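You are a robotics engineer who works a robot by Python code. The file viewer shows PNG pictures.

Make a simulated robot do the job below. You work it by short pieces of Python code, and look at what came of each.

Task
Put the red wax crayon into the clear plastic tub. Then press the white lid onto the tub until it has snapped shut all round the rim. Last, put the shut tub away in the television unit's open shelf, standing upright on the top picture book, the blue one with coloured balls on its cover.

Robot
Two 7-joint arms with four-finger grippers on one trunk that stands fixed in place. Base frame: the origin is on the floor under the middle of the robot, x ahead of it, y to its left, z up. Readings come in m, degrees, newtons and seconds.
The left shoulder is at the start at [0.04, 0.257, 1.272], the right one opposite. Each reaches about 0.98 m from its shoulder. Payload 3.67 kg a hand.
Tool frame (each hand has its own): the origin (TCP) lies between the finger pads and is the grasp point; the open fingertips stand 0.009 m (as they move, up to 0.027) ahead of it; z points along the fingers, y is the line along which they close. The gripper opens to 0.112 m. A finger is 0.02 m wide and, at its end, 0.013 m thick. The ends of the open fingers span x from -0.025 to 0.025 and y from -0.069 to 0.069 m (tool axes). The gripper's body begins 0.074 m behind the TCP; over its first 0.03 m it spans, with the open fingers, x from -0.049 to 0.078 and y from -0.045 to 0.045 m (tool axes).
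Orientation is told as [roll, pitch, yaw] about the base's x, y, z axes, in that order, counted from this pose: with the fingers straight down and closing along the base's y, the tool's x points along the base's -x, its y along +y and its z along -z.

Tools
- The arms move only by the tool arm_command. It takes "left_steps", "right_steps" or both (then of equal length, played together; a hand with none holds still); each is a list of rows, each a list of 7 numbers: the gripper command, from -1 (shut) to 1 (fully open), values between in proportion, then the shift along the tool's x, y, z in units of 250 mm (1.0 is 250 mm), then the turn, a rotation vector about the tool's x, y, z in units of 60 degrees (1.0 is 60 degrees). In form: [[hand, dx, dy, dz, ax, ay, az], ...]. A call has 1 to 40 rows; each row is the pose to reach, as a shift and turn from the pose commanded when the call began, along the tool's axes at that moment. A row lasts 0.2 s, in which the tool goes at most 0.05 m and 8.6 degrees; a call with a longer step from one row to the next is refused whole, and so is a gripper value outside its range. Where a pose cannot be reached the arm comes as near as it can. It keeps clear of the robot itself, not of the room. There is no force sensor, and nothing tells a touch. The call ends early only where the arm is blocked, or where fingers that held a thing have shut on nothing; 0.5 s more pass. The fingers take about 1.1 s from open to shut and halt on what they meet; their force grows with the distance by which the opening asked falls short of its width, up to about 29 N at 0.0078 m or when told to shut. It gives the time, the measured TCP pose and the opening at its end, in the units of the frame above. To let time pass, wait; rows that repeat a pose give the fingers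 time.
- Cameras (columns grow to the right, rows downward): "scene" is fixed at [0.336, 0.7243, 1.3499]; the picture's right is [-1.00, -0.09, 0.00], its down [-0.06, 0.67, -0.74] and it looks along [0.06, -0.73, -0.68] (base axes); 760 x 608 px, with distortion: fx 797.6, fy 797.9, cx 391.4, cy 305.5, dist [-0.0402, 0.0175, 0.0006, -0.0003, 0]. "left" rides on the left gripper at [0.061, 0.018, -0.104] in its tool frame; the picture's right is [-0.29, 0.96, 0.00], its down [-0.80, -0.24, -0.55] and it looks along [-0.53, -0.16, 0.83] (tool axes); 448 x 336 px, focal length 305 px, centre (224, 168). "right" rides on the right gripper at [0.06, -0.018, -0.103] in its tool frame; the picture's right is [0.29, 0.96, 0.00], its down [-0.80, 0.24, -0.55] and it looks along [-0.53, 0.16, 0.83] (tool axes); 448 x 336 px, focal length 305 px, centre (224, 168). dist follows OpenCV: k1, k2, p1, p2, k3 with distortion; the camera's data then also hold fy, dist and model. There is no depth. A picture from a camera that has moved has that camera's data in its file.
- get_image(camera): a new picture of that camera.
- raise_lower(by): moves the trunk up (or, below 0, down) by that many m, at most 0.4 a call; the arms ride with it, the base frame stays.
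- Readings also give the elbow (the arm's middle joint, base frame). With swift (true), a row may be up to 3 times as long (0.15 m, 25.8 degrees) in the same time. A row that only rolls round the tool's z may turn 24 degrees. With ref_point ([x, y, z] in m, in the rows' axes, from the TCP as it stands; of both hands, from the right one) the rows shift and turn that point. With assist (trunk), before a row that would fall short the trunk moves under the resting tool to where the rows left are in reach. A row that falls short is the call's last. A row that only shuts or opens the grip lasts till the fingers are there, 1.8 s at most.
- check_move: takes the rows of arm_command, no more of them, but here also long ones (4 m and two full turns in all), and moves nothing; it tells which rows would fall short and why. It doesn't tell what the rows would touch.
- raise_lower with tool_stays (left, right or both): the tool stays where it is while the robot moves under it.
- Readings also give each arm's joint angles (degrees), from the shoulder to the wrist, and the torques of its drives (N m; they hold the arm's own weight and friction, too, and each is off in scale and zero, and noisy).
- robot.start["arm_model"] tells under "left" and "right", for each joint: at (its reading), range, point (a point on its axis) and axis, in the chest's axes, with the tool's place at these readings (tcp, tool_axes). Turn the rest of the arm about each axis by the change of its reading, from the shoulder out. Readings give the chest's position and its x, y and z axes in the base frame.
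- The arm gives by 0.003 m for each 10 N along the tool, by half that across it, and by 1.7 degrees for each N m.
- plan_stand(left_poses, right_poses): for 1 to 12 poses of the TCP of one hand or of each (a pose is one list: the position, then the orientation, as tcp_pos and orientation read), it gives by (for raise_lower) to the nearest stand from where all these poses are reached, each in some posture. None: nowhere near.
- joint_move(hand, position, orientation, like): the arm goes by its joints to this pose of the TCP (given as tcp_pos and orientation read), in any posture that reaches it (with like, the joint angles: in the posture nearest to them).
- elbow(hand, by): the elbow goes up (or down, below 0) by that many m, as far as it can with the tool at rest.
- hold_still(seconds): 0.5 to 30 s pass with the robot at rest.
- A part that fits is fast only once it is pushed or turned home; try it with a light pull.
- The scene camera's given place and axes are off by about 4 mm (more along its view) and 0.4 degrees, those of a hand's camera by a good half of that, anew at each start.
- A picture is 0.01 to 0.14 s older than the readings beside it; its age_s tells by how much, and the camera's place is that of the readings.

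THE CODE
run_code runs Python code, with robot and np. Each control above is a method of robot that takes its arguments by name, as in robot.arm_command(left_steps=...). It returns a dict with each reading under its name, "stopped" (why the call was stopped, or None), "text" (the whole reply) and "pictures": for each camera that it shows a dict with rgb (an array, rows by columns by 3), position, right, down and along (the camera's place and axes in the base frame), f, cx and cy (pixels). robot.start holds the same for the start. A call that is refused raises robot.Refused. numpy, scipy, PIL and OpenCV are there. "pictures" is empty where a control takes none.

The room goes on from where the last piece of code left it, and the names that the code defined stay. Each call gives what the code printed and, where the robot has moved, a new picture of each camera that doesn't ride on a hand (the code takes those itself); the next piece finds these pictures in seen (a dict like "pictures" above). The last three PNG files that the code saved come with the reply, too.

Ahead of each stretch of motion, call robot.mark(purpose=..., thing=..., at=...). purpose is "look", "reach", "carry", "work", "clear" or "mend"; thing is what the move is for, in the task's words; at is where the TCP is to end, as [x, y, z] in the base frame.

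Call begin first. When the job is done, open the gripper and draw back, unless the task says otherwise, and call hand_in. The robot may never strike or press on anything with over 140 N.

Request:
begin()

```text
The code runs in /workdir/runs/start0.
time_s: 0.0
left_tcp_pos: [0.5064, -0.0238, 0.9636]
left_orientation: [0.1, 0.0, 0.0]
left_grip_width: 0.1121
left_joint angles: [72.2, 21.3, -81.9, 97.3, 73.6, -93.4, 74.3]
left_joint torques: [22.69, -1.59, 12.39, 3.83, 0.26, 0.01, 0.06]
left_elbow: [0.3616, 0.3543, 1.1693]
right_tcp_pos: [0.4712, -0.5204, 0.8413]
right_orientation: [0.0, 0.2, 0.0]
right_grip_width: 0.1119
right_joint angles: [1.3, 66.6, -12.3, 98.3, 64.9, -83.3, 12.6]
right_joint torques: [13.65, 21.12, 10.46, 5.5, -0.26, -0.02, 0.07]
right_elbow: [0.073, -0.5764, 1.1266]
trunk travel left (down, up): [-0.392, 0.121]
chest position: [0.0041, -0.0032, 1.2706]
chest axes: [[1.0, -0.0004, -0.0041], [0.0004, 1.0, 0.002], [0.0041, -0.002, 1.0]]
at 0 s; pictures: scene
```

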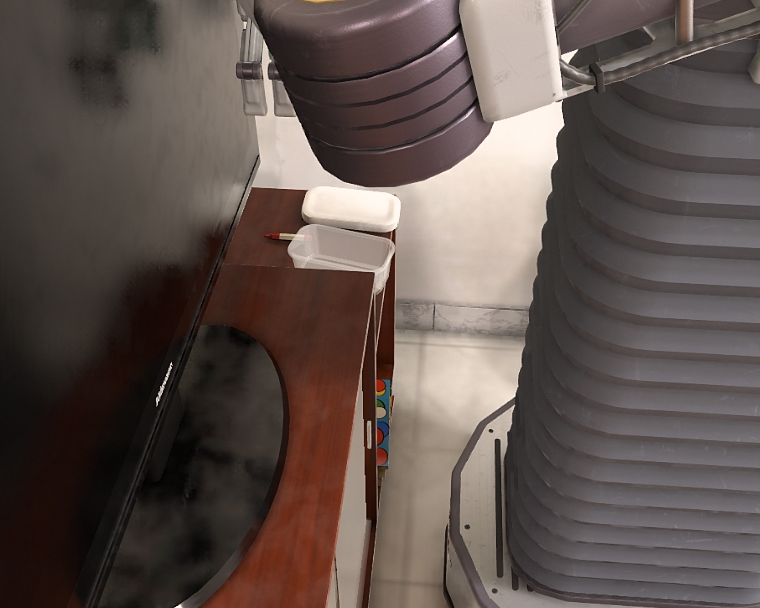

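```python
from PIL import Image
import cv2, json
print({k:v for k,v in robot.start.items() if k not in('pictures','text')})
def snap(c,name=None,s=2):
    p=robot.get_image(camera=c)['pictures'][c]
    im=Image.fromarray(p['rgb']); im=im.resize((im.width*s,im.height*s),Image.LANCZOS); im.save((name or c)+'.png')
    return p
P={}
for c in['scene','left','right']:
    P[c+'0']=snap(c); print({k:v for k,v in P[c+'0'].items() if k!='rgb'})
```

```text
{'stopped': None, 'time_s': 0.0, 'left_tcp_pos': [0.5064, -0.0238, 0.9636], 'left_orientation': [0.1, 0.0, 0.0], 'left_grip_width': 0.1121, 'left_joint angles': [72.2, 21.3, -81.9, 97.3, 73.6, -93.4, 74.3], 'left_joint torques': [22.69, -1.59, 12.39, 3.83, 0.26, 0.01, 0.06], 'left_elbow': [0.3616, 0.3543, 1.1693], 'right_tcp_pos': [0.4712, -0.5204, 0.8413], 'right_orientation': [0.0, 0.2, 0.0], 'right_grip_width': 0.1119, 'right_joint angles': [1.3, 66.6, -12.3, 98.3, 64.9, -83.3, 12.6], 'right_joint torques': [13.65, 21.12, 10.46, 5.5, -0.26, -0.02, 0.07], 'right_elbow': [0.073, -0.5764, 1.1266], 'trunk travel left (down, up)': [-0.392, 0.121], 'chest position': [0.0041, -0.0032, 1.2706], 'chest axes': [[1.0, -0.0004, -0.0041], [0.0004, 1.0, 0.002], [0.0041, -0.002, 1.0]], 'arm_model': {'left': {'at': [72.24, 21.34, -81.87, 97.26, 73.64, -93.38, 74.28], 'range': [[-66.0, 170.0], [-23.0, 147.0], [-147.0, 147.0], [2.0, 144.0], [-164.0, 164.0], [-115.0, 115.0], [-172.0, 172.0]], 'point': [[0.0348, 0.1836, 0.0007], [0.0348, 0.2591, 0.0006], [0.1284, 0.2974, -0.0291], [0.3594, 0.357, -0.0973], [0.4241, 0.242, -0.0981], [0.4977, -0.0189, -0.0809], [0.4981, -0.0191, -0.1359]], 'axis': [[0.0, -1.0, 0.002], [0.301, 0.0019, 0.9536], [-0.8882, -0.3634, 0.2811], [-0.249, -0.1336, -0.9593], [-0.2707, 0.9606, -0.0635], [-0.9624, -0.2716,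 -0.0061], [-0.0071, 0.0027, 1.0]], 'slides': [False, False, False, False, False, False, False], 'tcp': [0.4992, -0.0195, -0.3024], 'tool_axes': [[-1.0, -0.0008, -0.0071], [-0.0008, 1.0, -0.0028], [0.0071, -0.0027, -1.0]]}, 'right': {'at': [1.28, 66.56, -12.27, 98.32, 64.94, -83.33, 12.56], 'range': [[-66.0, 170.0], [-23.0, 147.0], [-147.0, 147.0], [2.0, 144.0], [-164.0, 164.0], [-115.0, 115.0], [-172.0, 172.0]], 'point': [[0.0348, -0.1785, 0.0014], [0.0348, -0.254, 0.0016], [0.0359, -0.3508, -0.0402], [0.0702, -0.574, -0.143], [0.1992, -0.5754, -0.1706], [0.4627, -0.5167, -0.2005], [0.4631, -0.5169, -0.2555]], 'axis': [[0.0, -1.0, 0.002], [-0.9997, 0.0, -0.0264], [0.0105, -0.9183, -0.3958], [0.1888, -0.3869, 0.9026], [0.9701, 0.2162, -0.1102], [0.2181, -0.9759, 0.0053], [0.007, -0.0038, -1.0]], 'slides': [False, False, False, False, False, False, False], 'tcp': [0.4643, -0.5175, -0.422], 'tool_axes': [[-1.0, -0.0007, -0.007], [-0.0006, 1.0, -0.0038], [0.007, -0.0038, -1.0]]}}}
{'position': array([0.336 , 0.7243, 1.3499]), 'right': array([-0.9964, -0.0851,  0.    ]), 'down': array([-0.0576,  0.6745, -0.736 ]), 'along': array([ 0.0626, -0.7333, -0.677 ]), 'f': 797.6, 'cx': 391.4, 'cy': 305.5, 'fy': 797.9, 'dist': array([-0.0402,  0.0175,  0.0006, -0.0003,  0.    ]), 'model': 'radial', 'age_s': 0.05}
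{'position': array([ 0.4469, -0.0047,  1.0673]), 'right': array([0.2883, 0.9575, 0.0018]), 'down': array([ 0.7979, -0.2412,  0.5523]), 'along': array([ 0.5293, -0.1578, -0.8336]), 'f': 305.3, 'cx': 224.0, 'cy': 168.0, 'age_s': 0.037}
{'position': array([ 0.4117, -0.5385,  0.9442]), 'right': array([-0.2887,  0.9574,  0.0016]), 'down': array([0.7984, 0.2398, 0.5523]), 'along': array([ 0.5284,  0.1608, -0.8336]), 'f': 305.3, 'cx': 224.0, 'cy': 168.0, 'age_s': 0.042}
at 0 s; pictures: scene.png, left.png, right.png
```

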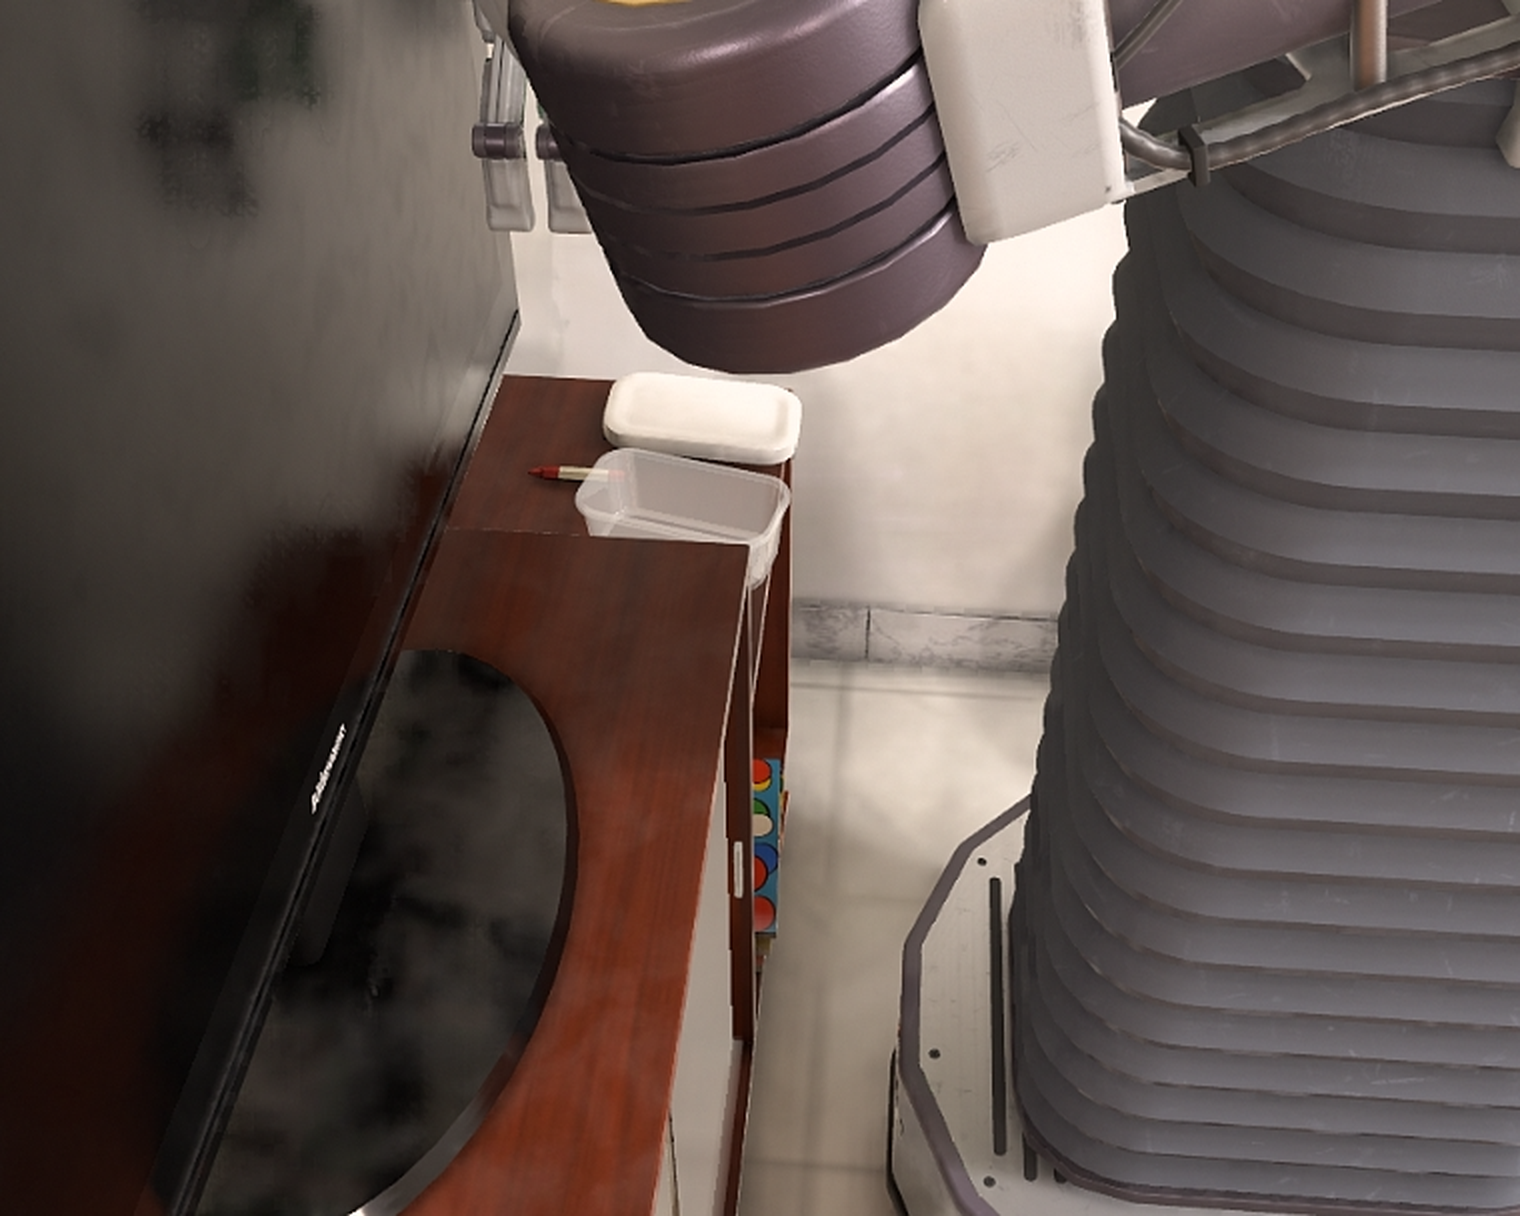

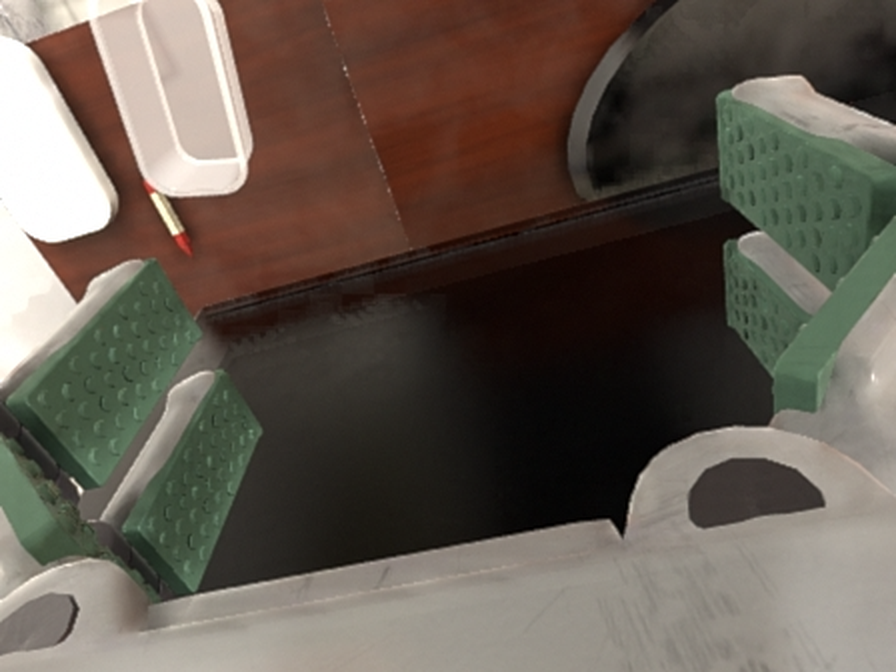

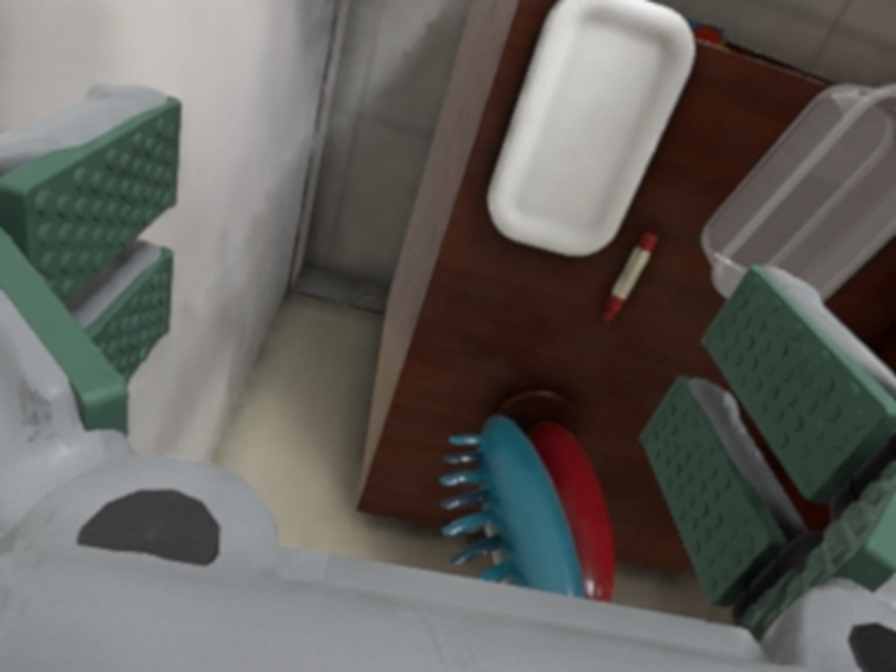

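```python
from scipy.spatial.transform import Rotation as Rot
np.set_printoptions(precision=4,suppress=True)
def ray(p,u,v):
    x=(u-p['cx'])/p['f']; y=(v-p['cy'])/p.get('fy',p['f'])
    if 'dist' in p:
        x,y=cv2.undistortPoints(np.array([[[x,y]]],float),np.eye(3),np.array(p['dist'],float))[0,0]
    d=np.array(p['right'])*x+np.array(p['down'])*y+np.array(p['along'])
    return np.array(p['position']),d/np.linalg.norm(d)
def proj(p,X):
    X=np.atleast_2d(X)-np.array(p['position'])
    z=X@np.array(p['along']); x=X@np.array(p['right'])/z; y=X@np.array(p['down'])/z
    if 'dist' in p:
        k1,k2,p1,p2,k3=p['dist']; r=x*x+y*y; f=1+k1*r+k2*r*r+k3*r**3
        x,y=x*f+2*p1*x*y+p2*(r+2*x*x), y*f+p1*(r+2*y*y)+2*p2*x*y
    return np.stack([x*p['f']+p['cx'],y*p.get('fy',p['f'])+p['cy']],1)
def tri(*obs):
    A=np.zeros((3,3));b=np.zeros(3)
    for p,u,v in obs:
        o,d=ray(p,u,v);M=np.eye(3)-np.outer(d,d);A+=M;b+=M@o
    X=np.linalg.solve(A,b)
    return X,[np.round(proj(p,X)[0]-(u,v),1).tolist() for p,u,v in obs]
def onp(p,u,v,val,ax=2):
    o,d=ray(p,u,v);return o+d*(val-o[ax])/d[ax]
from PIL import ImageDraw
def crop(p,box,s,name,pts=None,gamma=1,grid=10,lines=None):
    a=p['rgb']
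    if gamma!=1: a=(255*(a/255.)**gamma).astype(np.uint8)
    im=Image.fromarray(a).crop(box).resize(((box[2]-box[0])*s,(box[3]-box[1])*s),Image.BICUBIC)
    d=ImageDraw.Draw(im)
    for u in range(-(-box[0]//grid)*grid,box[2],grid):
        x=(u-box[0])*s;d.line([x,0,x,6],fill='yellow');d.text((x+2,6),str(u),fill='yellow')
    for v in range(-(-box[1]//grid)*grid,box[3],grid):
        y=(v-box[1])*s;d.line([0,y,6,y],fill='yellow');d.text((8,y-4),str(v),fill='yellow')
    if pts is not None:
        for u,v in proj(p,pts):
            x=(u-box[0])*s;y=(v-box[1])*s;d.ellipse([x-1.3,y-1.3,x+1.3,y+1.3],fill='lime')
    im.save(name+'.png')
S,L,R=P['scene0'],P['left0'],P['right0']
print(tri((S,264,235.5),(L,95.5,127),(R,303,160.5)))
crop(S,(230,170,420,310),7,'a')
crop(L,(0,0,180,160),6,'b')
crop(R,(220,0,448,190),6,'c',gamma=.7)
```

```text
(array([ 0.6364, -0.3317,  0.5132]), [[4.6, 3.3], [-0.5, 3.2], [0.1, 2.1]])
at 0 s; pictures: a.png, b.png, c.png
```

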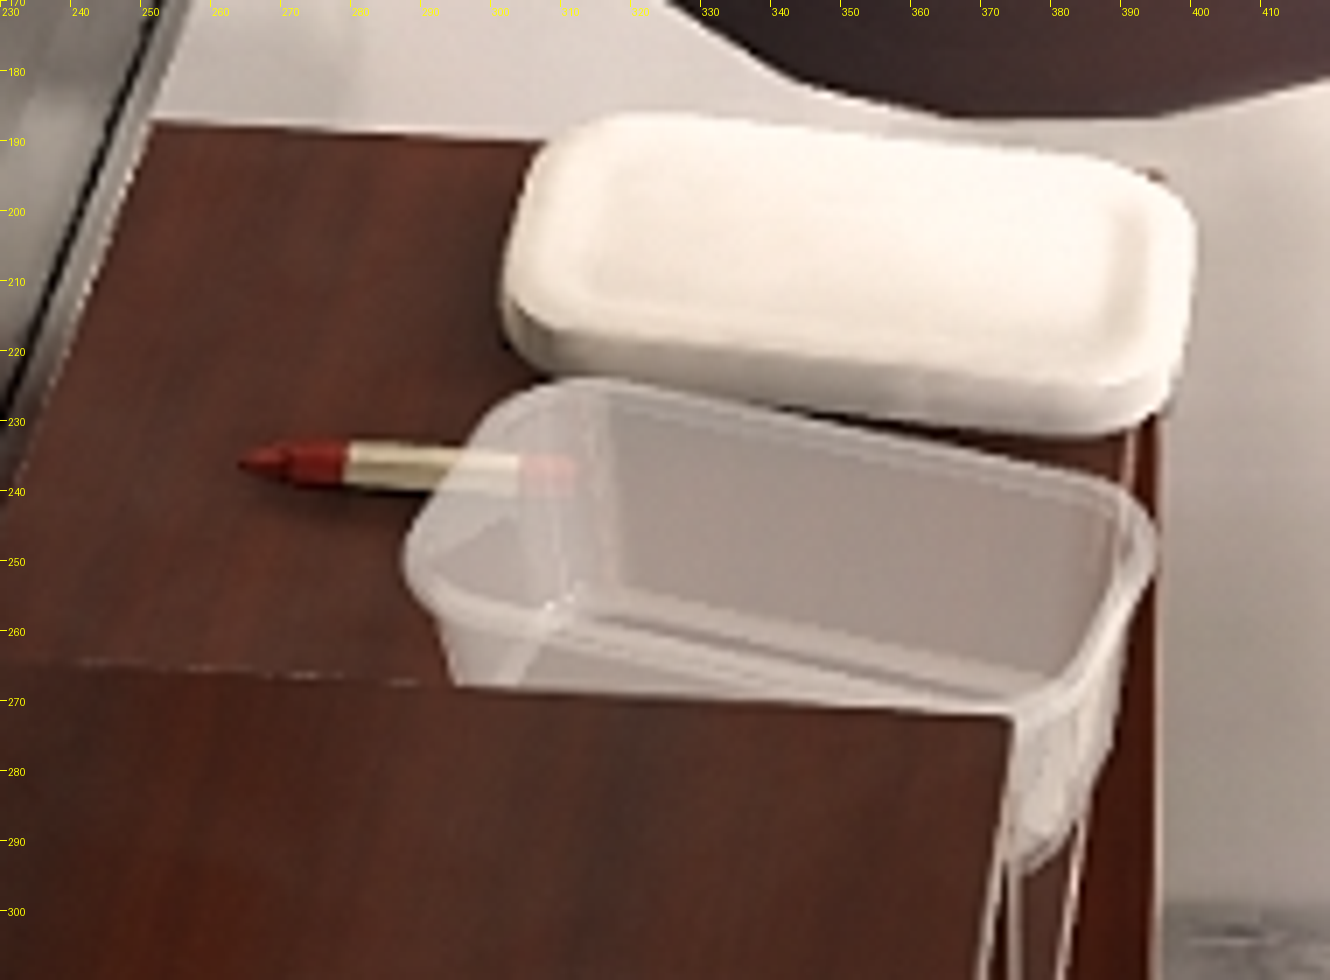

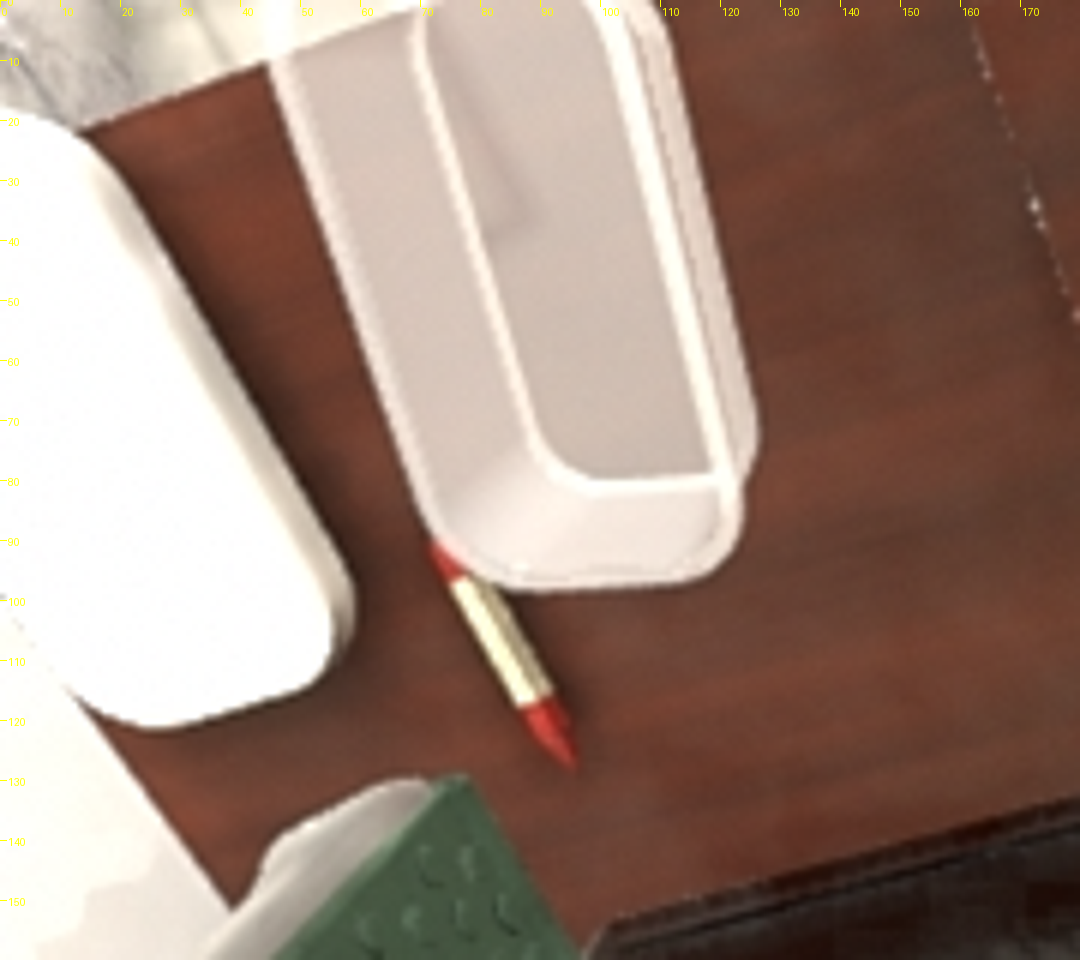

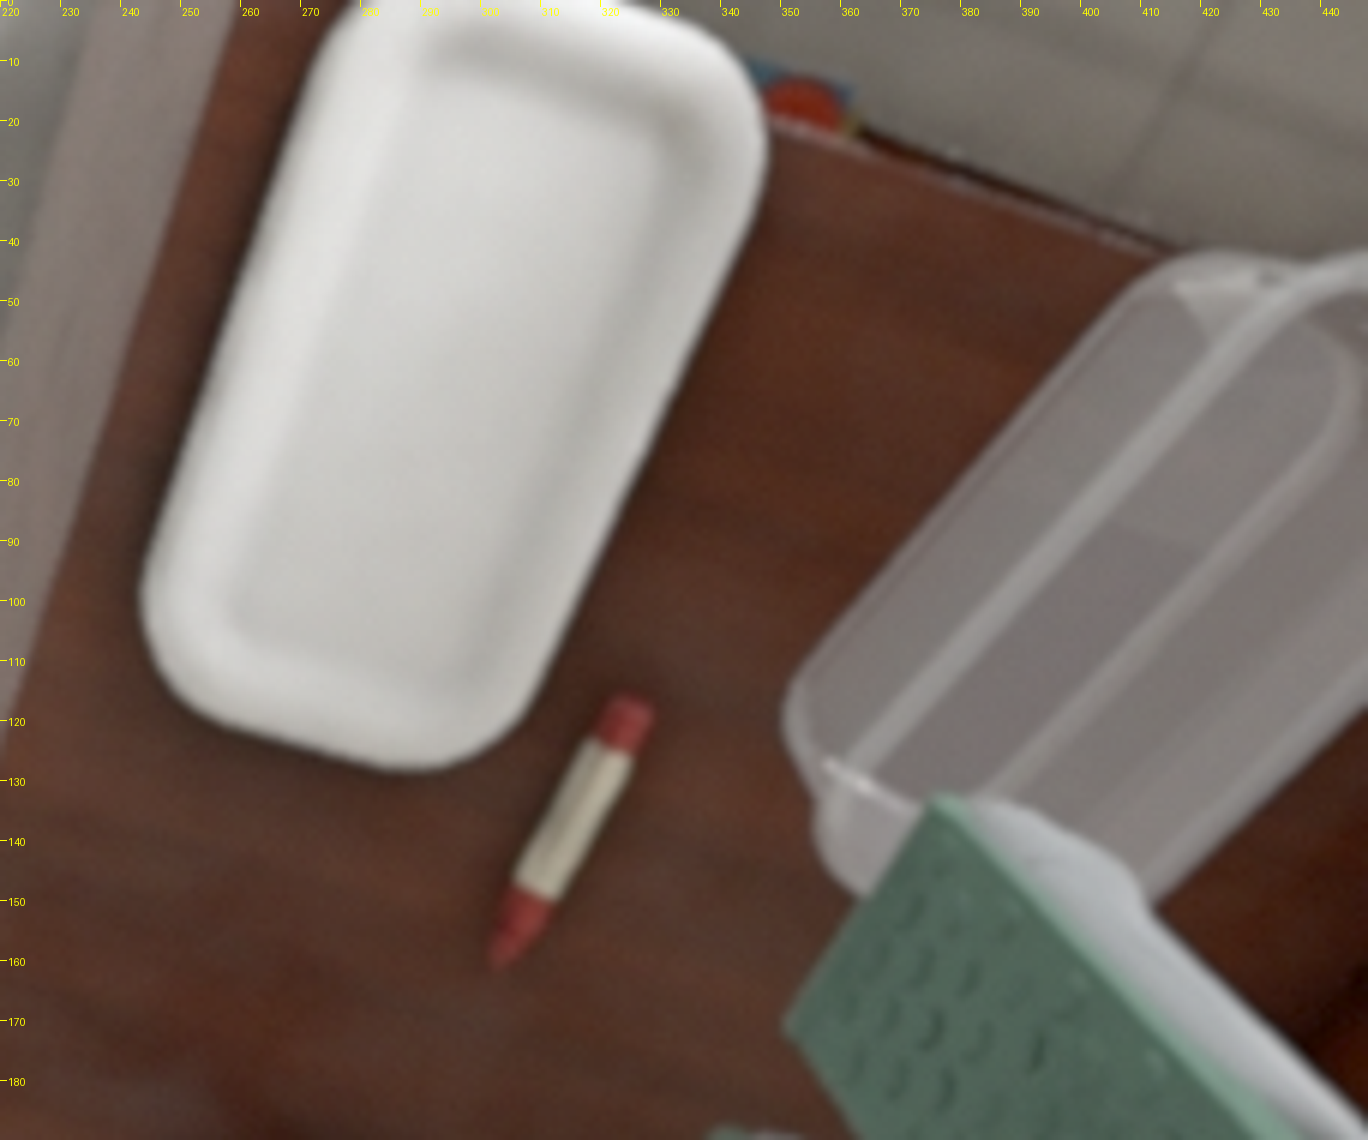

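```python
print('tip',tri((L,95.8,128),(R,302.7,161.5)))
print('wrap a',tri((S,279.5,236),(L,89.5,117),(R,309,149)),tri((L,89.5,117),(R,309,149)))
print('wrap b',tri((S,304.5,237.5),(L,77,96),(R,321.5,124.3)),tri((L,77,96),(R,321.5,124.3)))
for z in (0.505,):
    print('R pts')
    for n,(u,v) in dict(front1=(348,20),front2=(413,43),side1=(259,0),side2=(220,125),backc=(180,255),lid1=(243,100),lid2=(273,10),lid3=(347,33),lid4=(309,117),lid5=(270,124),lid6=(327,1),tubb=(352,112),tubb2=(408,48),stand=(268,205)).items(): print(n,onp(R,u,v,z))
    print('S pts')
    for n,(u,v) in dict(c=(395,194),c2=(252,187),f=(392,232),f2=(380,310)).items(): print(n,onp(S,u,v,z))
    print('L')
    for n,(u,v) in dict(f=(14,21.5),f2=(45,10),s=(12,115),s2=(38,151)).items(): print(n,onp(L,u,v,z))
for z in (.55,.6,.65,.7):
    print(z,'S',onp(S,375,272,z),onp(S,240,265,z),onp(S,326,606,z),'L',onp(L,162,5,z),onp(L,204,122,z))
print('TV corner',tri((S,259.5,156),(L,101,154)))
crop(S,(330,260,440,608),4,'a',gamma=.6,grid=20)
crop(R,(150,0,448,336),4,'b',gamma=.55,grid=20)
crop(L,(0,0,448,336),3,'c',gamma=.55,grid=20)
```

```text
tip (array([ 0.6356, -0.3309,  0.5083]), [[0.1, 0.7], [0.4, -0.7]])
wrap a (array([ 0.612 , -0.3319,  0.514 ]), [[3.3, 3.1], [-1.2, 2.7], [0.4, 1.7]]) (array([ 0.6107, -0.3309,  0.5076]), [[0.1, 0.7], [0.4, -0.7]])
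wrap b (array([ 0.5675, -0.3322,  0.5135]), [[4.1, 3.1], [-1.0, 2.9], [0.2, 2.5]]) (array([ 0.5652, -0.3313,  0.507 ]), [[0.1, 0.4], [0.3, -0.4]])
R pts
front1 [ 0.4213 -0.3656  0.505 ]
front2 [ 0.4212 -0.2667  0.505 ]
side1 [ 0.4333 -0.485   0.505 ]
side2 [ 0.614  -0.4833  0.505 ]
backc [ 0.9295 -0.4793  0.505 ]
lid1 [ 0.5644 -0.4618  0.505 ]
lid2 [ 0.4387 -0.4638  0.505 ]
lid3 [ 0.4358 -0.3589  0.505 ]
lid4 [ 0.561  -0.3547  0.505 ]
lid5 [ 0.5896 -0.4084  0.505 ]
lid6 [ 0.4095 -0.4021  0.505 ]
tubb [ 0.5344 -0.2949  0.505 ]
tubb2 [ 0.4287 -0.2692  0.505 ]
stand [ 0.7461 -0.3506  0.505 ]
S pts
c [ 0.4334 -0.4944  0.505 ]
c2 [ 0.7018 -0.4949  0.505 ]
f [ 0.4291 -0.3791  0.505 ]
f2 [ 0.4309 -0.1791  0.505 ]
L
f [ 0.4204 -0.3629  0.505 ]
f2 [ 0.4205 -0.303   0.505 ]
s [ 0.562  -0.4764  0.505 ]
s2 [ 0.6478 -0.4775  0.505 ]
0.55 S [ 0.4419 -0.2165  0.55  ] [ 0.6548 -0.2155  0.55  ] [0.4389 0.33   0.55  ] L [ 0.4674 -0.1071  0.55  ] [ 0.667  -0.1086  0.55  ]
0.6 S [ 0.4352 -0.1577  0.6   ] [ 0.6349 -0.1568  0.6   ] [0.4324 0.3547 0.6   ] L [ 0.4654 -0.0972  0.6   ] [ 0.6458 -0.0986  0.6   ]
0.65 S [ 0.4286 -0.0989  0.65  ] [ 0.615 -0.098  0.65 ] [0.426  0.3793 0.65  ] L [ 0.4634 -0.0873  0.65  ] [ 0.6245 -0.0885  0.65  ]
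0.7 S [ 0.422 -0.04   0.7  ] [ 0.5951 -0.0393  0.7   ] [0.4196 0.4039 0.7   ] L [ 0.4615 -0.0774  0.7   ] [ 0.6032 -0.0785  0.7   ]
TV corner (array([ 0.5891, -0.1963,  0.7608]), [[5.0, 2.0], [2.0, 5.8]])
at 0 s; pictures: a.png, b.png, c.png
```

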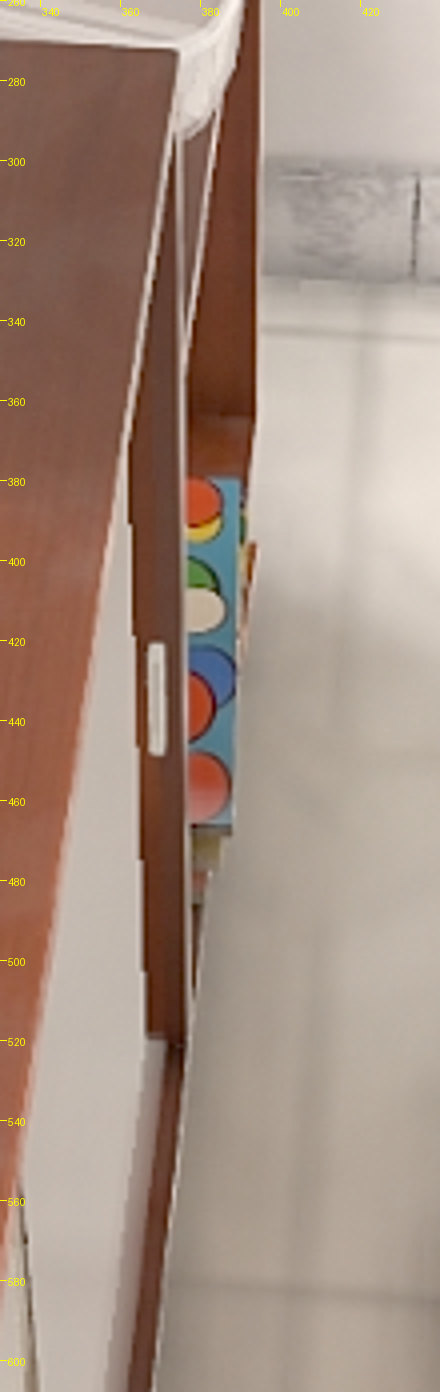

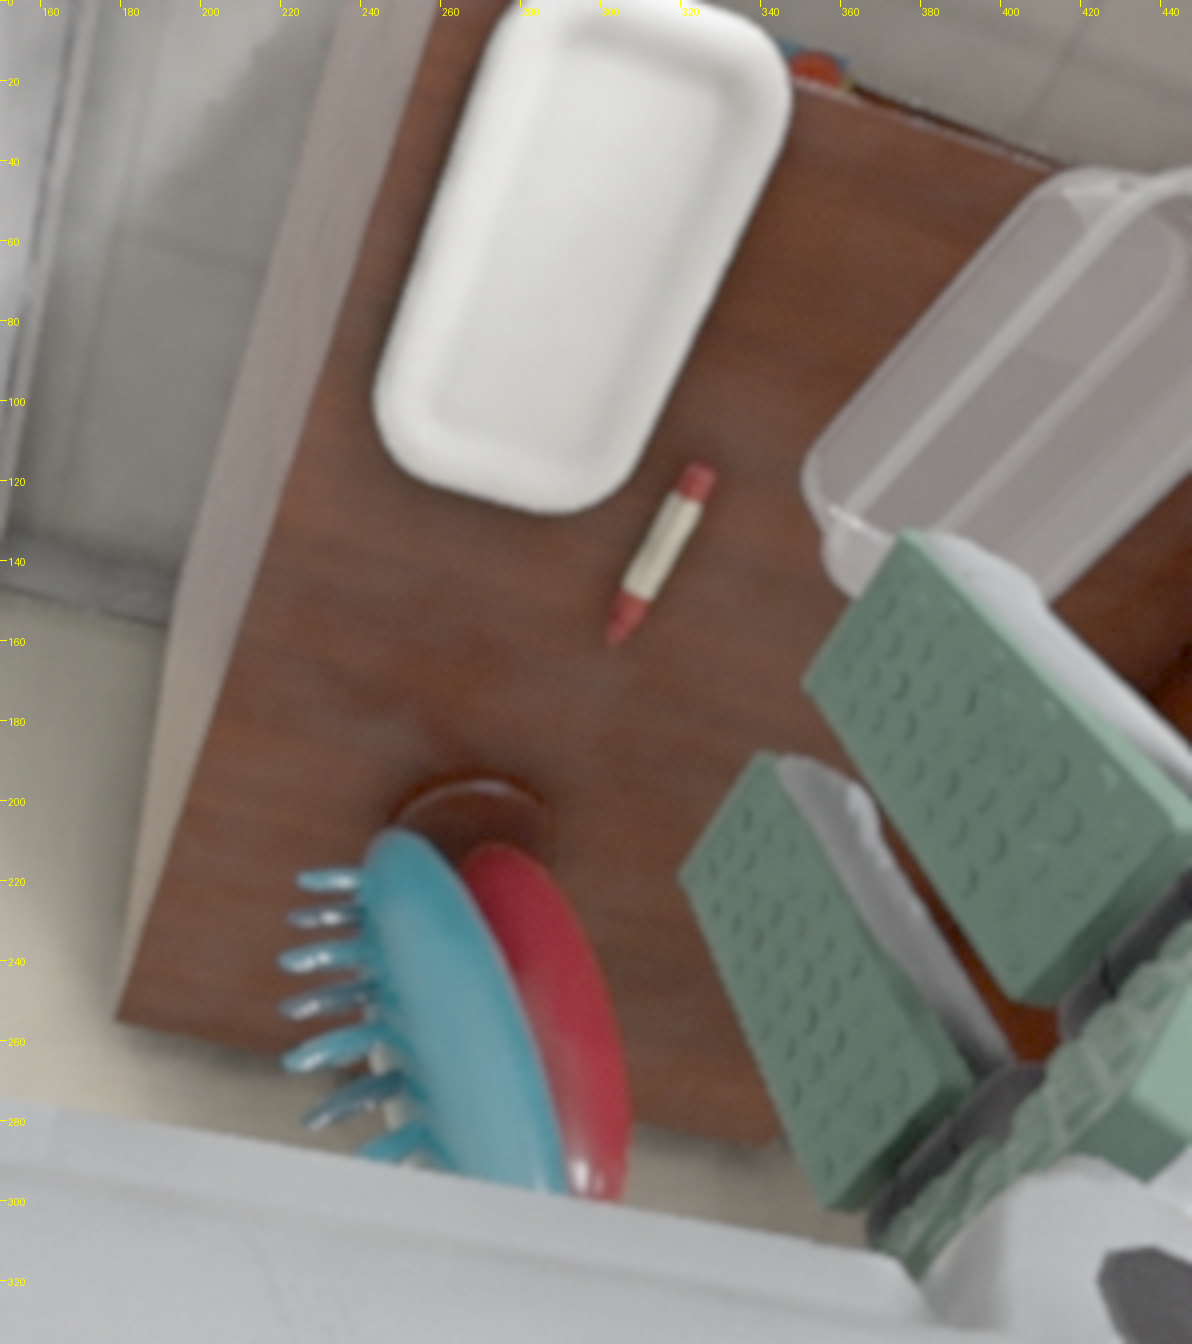

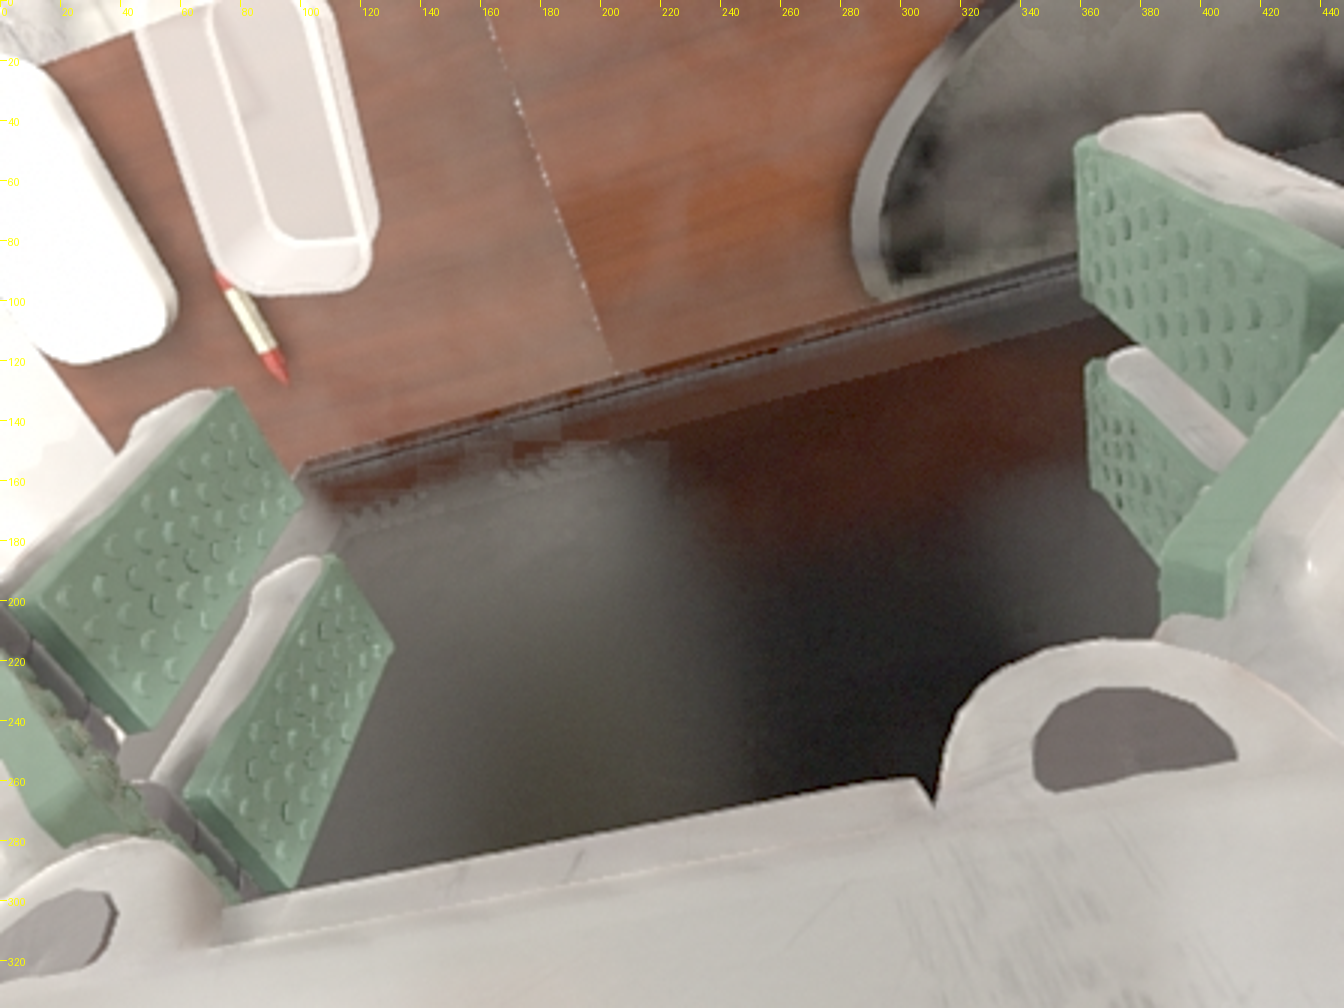

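```python
from scipy.optimize import least_squares
def rotcam(p,rv,dp=(0,0,0)):
    q=dict(p);M=Rot.from_rotvec(rv).as_matrix()
    for k in('right','down','along'):q[k]=M@np.array(p[k])
    q['position']=np.array(p['position'])+dp
    return q
Xs=np.array([[.6356,-.3309,.5083],[.6107,-.3309,.5076],[.5652,-.3313,.507]]);us=np.array([[264,235.8],[279.5,236],[304.5,237.5]])
r=least_squares(lambda v:np.r_[(proj(rotcam(S,v),Xs)-us).ravel(),v*100],np.zeros(3));Srv=r.x;print(np.degrees(r.x),r.fun)
S2=rotcam(S,Srv)
for n,(u,v) in dict(c=(395,194),c2=(252,187),f=(392,232),f2=(380,310)).items(): print(n,onp(S2,u,v,.502))
print('floor corner',onp(S2,393.5,364,-.464,1))
print('left corner',onp(S2,376,521,-.085,1),onp(S2,376,521,-.07,1))
print('wall foot',onp(S2,400,330,0),onp(S2,520,336,0),onp(R,108,232,0),onp(R,146,146,0),onp(R,175,0,0),onp(R,191,156,0))
for z in(.1,.15,.2,.22,.25,.3): print(z,onp(S2,389.5,379.5,z),onp(S2,388,466,z),onp(S2,394,396,z),'R',onp(R,345,10,z),onp(R,362,15,z),onp(R,380,26,z))
print('base',onp(S2,453,470,.25),onp(S2,480,420,.25),onp(S2,450,540,.25),onp(S2,507,480,.25))
crop(S,(360,340,410,540),7,'a',gamma=.8,grid=10)
crop(R,(330,0,448,70),10,'b',gamma=.55,grid=10)
```

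```text
[ 0.4271  0.2295 -0.2954] [ 0.2491 -0.5464 -0.8151  0.3212  0.6449  0.3225  0.7455  0.4005 -0.5156]
c [ 0.423  -0.4794  0.502 ]
c2 [ 0.689  -0.4797  0.502 ]
f [ 0.4195 -0.3661  0.502 ]
f2 [ 0.4225 -0.1689  0.502 ]
floor corner [ 0.4223 -0.464   0.0611]
left corner [ 0.4254 -0.085   0.0371] [ 0.4237 -0.07    0.0614]
wall foot [ 0.4195 -0.6322  0.    ] [ 0.1326 -0.6357  0.    ] [ 1.4703 -0.7392  0.    ] [ 1.0002 -0.6477  0.    ] [ 0.5241 -0.6421  0.    ] [ 0.9947 -0.4856  0.    ]
0.1 [ 0.4246 -0.3837  0.1   ] [ 0.4096 -0.1661  0.1   ] [ 0.4117 -0.3395  0.1   ] R [ 0.4123 -0.2245  0.1   ] [ 0.41   -0.1784  0.1   ] [ 0.4191 -0.1213  0.1   ]
0.15 [ 0.421  -0.3393  0.15  ] [ 0.4066 -0.1305  0.15  ] [ 0.4087 -0.297   0.15  ] R [ 0.4123 -0.2431  0.15  ] [ 0.4101 -0.1997  0.15  ] [ 0.4186 -0.146   0.15  ]
0.2 [ 0.4175 -0.295   0.2   ] [ 0.4037 -0.0949  0.2   ] [ 0.4057 -0.2544  0.2   ] R [ 0.4122 -0.2617  0.2   ] [ 0.4102 -0.221   0.2   ] [ 0.4182 -0.1707  0.2   ]
0.22 [ 0.4161 -0.2773  0.22  ] [ 0.4025 -0.0806  0.22  ] [ 0.4045 -0.2374  0.22  ] R [ 0.4122 -0.2691  0.22  ] [ 0.4103 -0.2296  0.22  ] [ 0.418  -0.1806  0.22  ]
0.25 [ 0.414  -0.2507  0.25  ] [ 0.4008 -0.0593  0.25  ] [ 0.4026 -0.2119  0.25  ] R [ 0.4122 -0.2803  0.25  ] [ 0.4103 -0.2424  0.25  ] [ 0.4178 -0.1955  0.25  ]
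0.3 [ 0.4104 -0.2064  0.3   ] [ 0.3978 -0.0236  0.3   ] [ 0.3996 -0.1693  0.3   ] R [ 0.4122 -0.2989  0.3   ] [ 0.4104 -0.2637  0.3   ] [ 0.4173 -0.2202  0.3   ]
base [ 0.2927 -0.0601  0.25  ] [ 0.248  -0.1694  0.25  ] [0.2941 0.0703 0.25  ] [ 0.2038 -0.0474  0.25  ]
at 0 s; pictures: a.png, b.png
```

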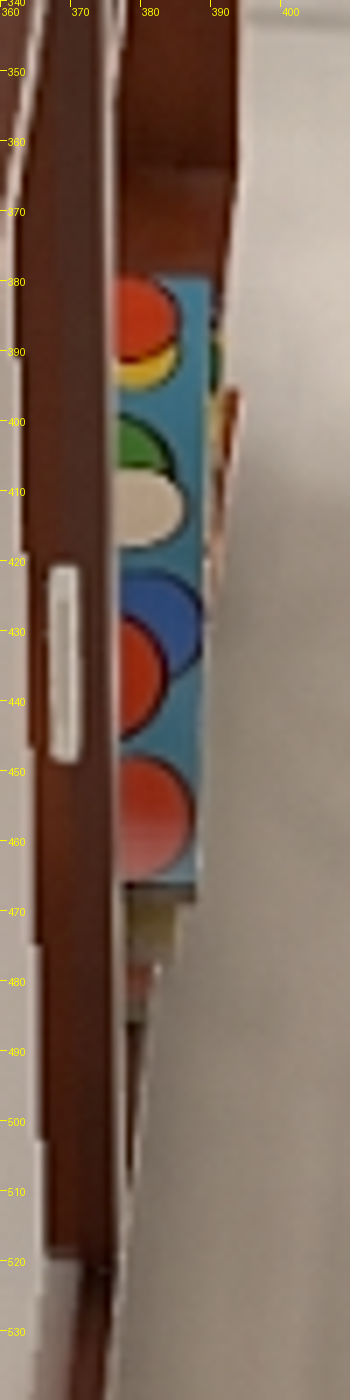

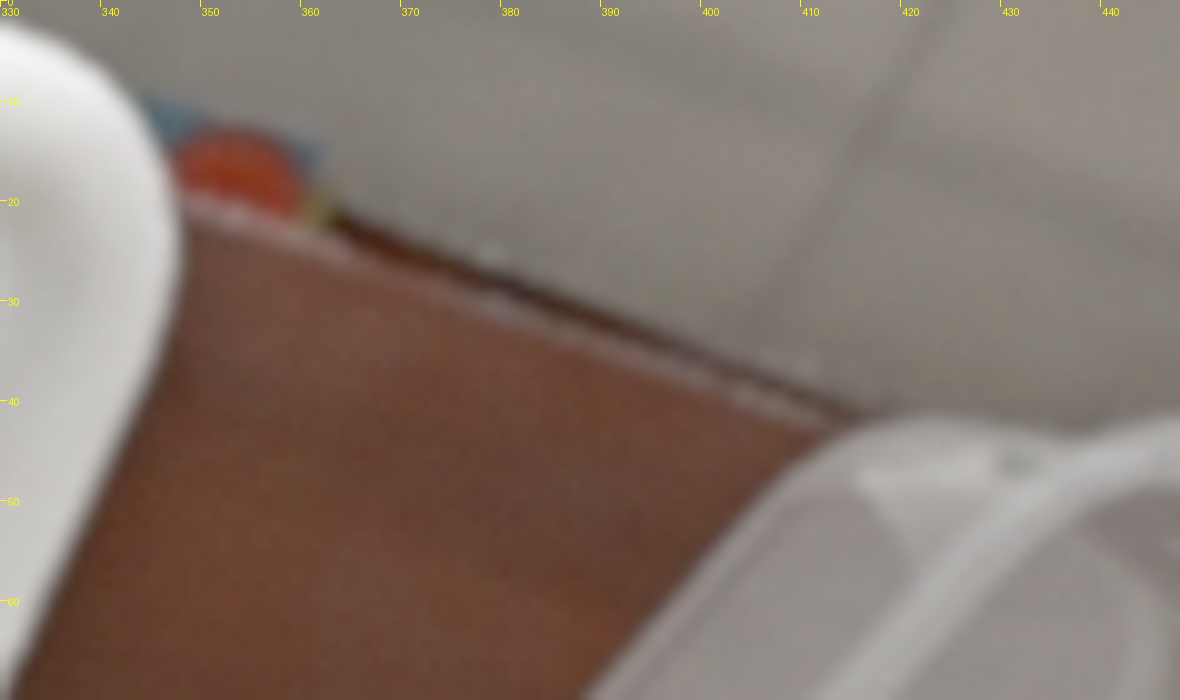

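```python
print(tri((S2,388,466),(R,362.5,14.5)))
from scipy.spatial import ConvexHull
from scipy.ndimage import map_coordinates, gaussian_filter
def rrect(cx,cy,yaw,a,b,r,z,n=10,m=12):
    pts=[]
    cs=[(a/2-r,b/2-r),(-a/2+r,b/2-r),(-a/2+r,-b/2+r),(a/2-r,-b/2+r)]
    for i,c in enumerate(cs):
        for t in np.linspace(i*np.pi/2,(i+1)*np.pi/2,n): pts.append((c[0]+r*np.cos(t),c[1]+r*np.sin(t)))
        c2=cs[(i+1)%4];t=(i+1)*np.pi/2
        for s in np.linspace(0,1,m+2)[1:-1]: pts.append((c[0]+(c2[0]-c[0])*s+r*np.cos(t),c[1]+(c2[1]-c[1])*s+r*np.sin(t)))
    p=np.array(pts);w=np.radians(yaw)
    return np.c_[cx+p[:,0]*np.cos(w)-p[:,1]*np.sin(w),cy+p[:,0]*np.sin(w)+p[:,1]*np.cos(w),np.full(len(p),z)]
def pdist(poly,q):
    a=poly;b=np.roll(poly,-1,0);ab=b-a
    t=np.clip(((q[:,None]-a)*ab).sum(-1)/((ab*ab).sum(-1)+1e-12),0,1)
    d=q[:,None]-(a+t[...,None]*ab);n=np.linalg.norm(d,axis=-1);i=n.argmin(1);k=np.arange(len(q))
    s=np.sign(ab[i,0]*d[k,i,1]-ab[i,1]*d[k,i,0])
    return n[k,i]*s
def hull(p): return p[ConvexHull(p).vertices]
def contour(p,box,thr,ch=2,up=4,seed=None):
    a=p['rgb'][box[1]:box[3],box[0]:box[2],ch].astype(np.float32)
    a=cv2.resize(a,None,fx=up,fy=up,interpolation=cv2.INTER_CUBIC)
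    cs,_=cv2.findContours((a>thr).astype(np.uint8),cv2.RETR_EXTERNAL,cv2.CHAIN_APPROX_NONE)
    s=((seed[0]-box[0])*up,(seed[1]-box[1])*up)
    c=[c for c in cs if cv2.pointPolygonTest(c,s,False)>0][0][:,0].astype(float)
    k=(c[:,0]>2)&(c[:,1]>2)&(c[:,0]<a.shape[1]-3)&(c[:,1]<a.shape[0]-3)
    return ((c[k]+.5)/up+box[:2])[::6]
print(R['rgb'][80,240:256,2],R['rgb'][80,318:332,2],L['rgb'][60,34:48,2])
cR=contour(R,(235,0,352,135),85,seed=(295,60)); cR=cR[~((cR[:,0]>315)&(cR[:,1]<24))]
cR=np.r_[cR,[[327,1.3],[335,4.5],[341,9],[345,14.5]]]
cL=contour(L,(0,24,64,126),130,seed=(20,70)); cL=cL[cL[:,0]>16]
cS=np.array([[301.5,212],[303,202],[306,193],[312,188],[322,186],[345,188.5],[370,191.3],[388,193],[397,197],[400.7,205],[400,217],[397,227],[390,231],[380,232],[350,229],[320,225.3],[308,223],[303,219]])
ZT=.502
def lidsil(p,v):
    return hull(proj(p,np.r_[rrect(*v[:6],ZT),rrect(*v[:6],ZT+v[6]-.003),rrect(*v[:3],v[3]-.005,v[4]-.005,v[5]-.0025,ZT+v[6])]))
f=lambda v:np.r_[pdist(lidsil(R,v),cR),pdist(lidsil(L,v),cL),pdist(lidsil(S2,v),cS)]
r=least_squares(f,[.5,-.41,0,.175,.1,.02,.015],x_scale=[.001,.001,1,.001,.001,.001,.001],loss='soft_l1');lid=r.x;print(lid,np.std(r.fun))
# tub rim (outer outline)
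tL=np.array([[45,11],[52,33],[60,58],[68,81],[73,91],[80,96.5],[90,98.5],[105,97.5],[116,96],[122,91.5],[123.7,85]])
tS=np.array([[287.7,250],[291,241],[298,231],[306,225.5],[315,224],[340,228.3],[365,233.5],[386,238],[393,243],[395,249],[392,257],[386,266],[291,256.5]])
tR=np.array([[356,138],[358,145],[363,149],[360,126],[380,103],[400,80],[420,57.5],[432,47],[445,42]])
f=lambda v:np.concatenate([pdist(proj(p,rrect(*v)),t) for p,t in((L,tL),(S2,tS),(R,tR))])
r=least_squares(f,[.49,-.24,-12,.17,.095,.02,.56],x_scale=[.001,.001,1,.001,.001,.001,.001],loss='soft_l1');tub=r.x;print(tub,np.std(r.fun))
bL=np.array([[112,10],[118,35],[124,60],[126.5,72],[68,10],[77,40],[86,70],[92,80],[105,82.5]]);bR=np.array([[350.5,118],[353,110],[375,84],[400,56],[410,46],[420,42],[352,128]])
f=lambda v:np.concatenate([pdist(proj(p,rrect(*tub[:3],*v,ZT+.002)),t) for p,t in((L,bL),(R,bR))])
r=least_squares(f,[.15,.08,.02]);tubb=r.x;print(tubb,r.fun)
pts=np.r_[rrect(*lid[:6],ZT),rrect(*lid[:6],ZT+lid[6]),rrect(*tub),rrect(*tub[:3],*tubb,ZT)]
crop(S2,(230,170,420,310),7,'a',pts)
crop(L,(0,0,180,160),6,'b',pts)
crop(R,(220,0,448,190),6,'c',pts,gamma=.7)
```

```text
(array([ 0.4094, -0.1734,  0.0899]), [[0.4, 0.1], [-0.1, 0.3]])
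[ 26  21  22  20  17  13  12  18  52  96 131 146 158 174 183 187] [155 156 158 160 161 147 106  54  16   8   8   9   9  12] [177 174 174 137  65  25  27  31  33  36  36  38  40  43]
[ 0.4954 -0.4145  0.5246  0.1693  0.0963  0.0293  0.0266] 1.088848416408395
[  0.4901  -0.2458 -12.9244   0.163    0.0928   0.0279   0.558 ] 0.48632942533692347
[0.1458 0.0742 0.023 ] [ 0.6851  0.636   0.5868  0.3946 -1.675  -1.3506 -0.9206 -0.7286 -1.3098
 -0.2567  0.746   0.907   0.1559 -0.0081  0.0151  1.5517]
at 0 s; pictures: a.png, b.png, c.png
```

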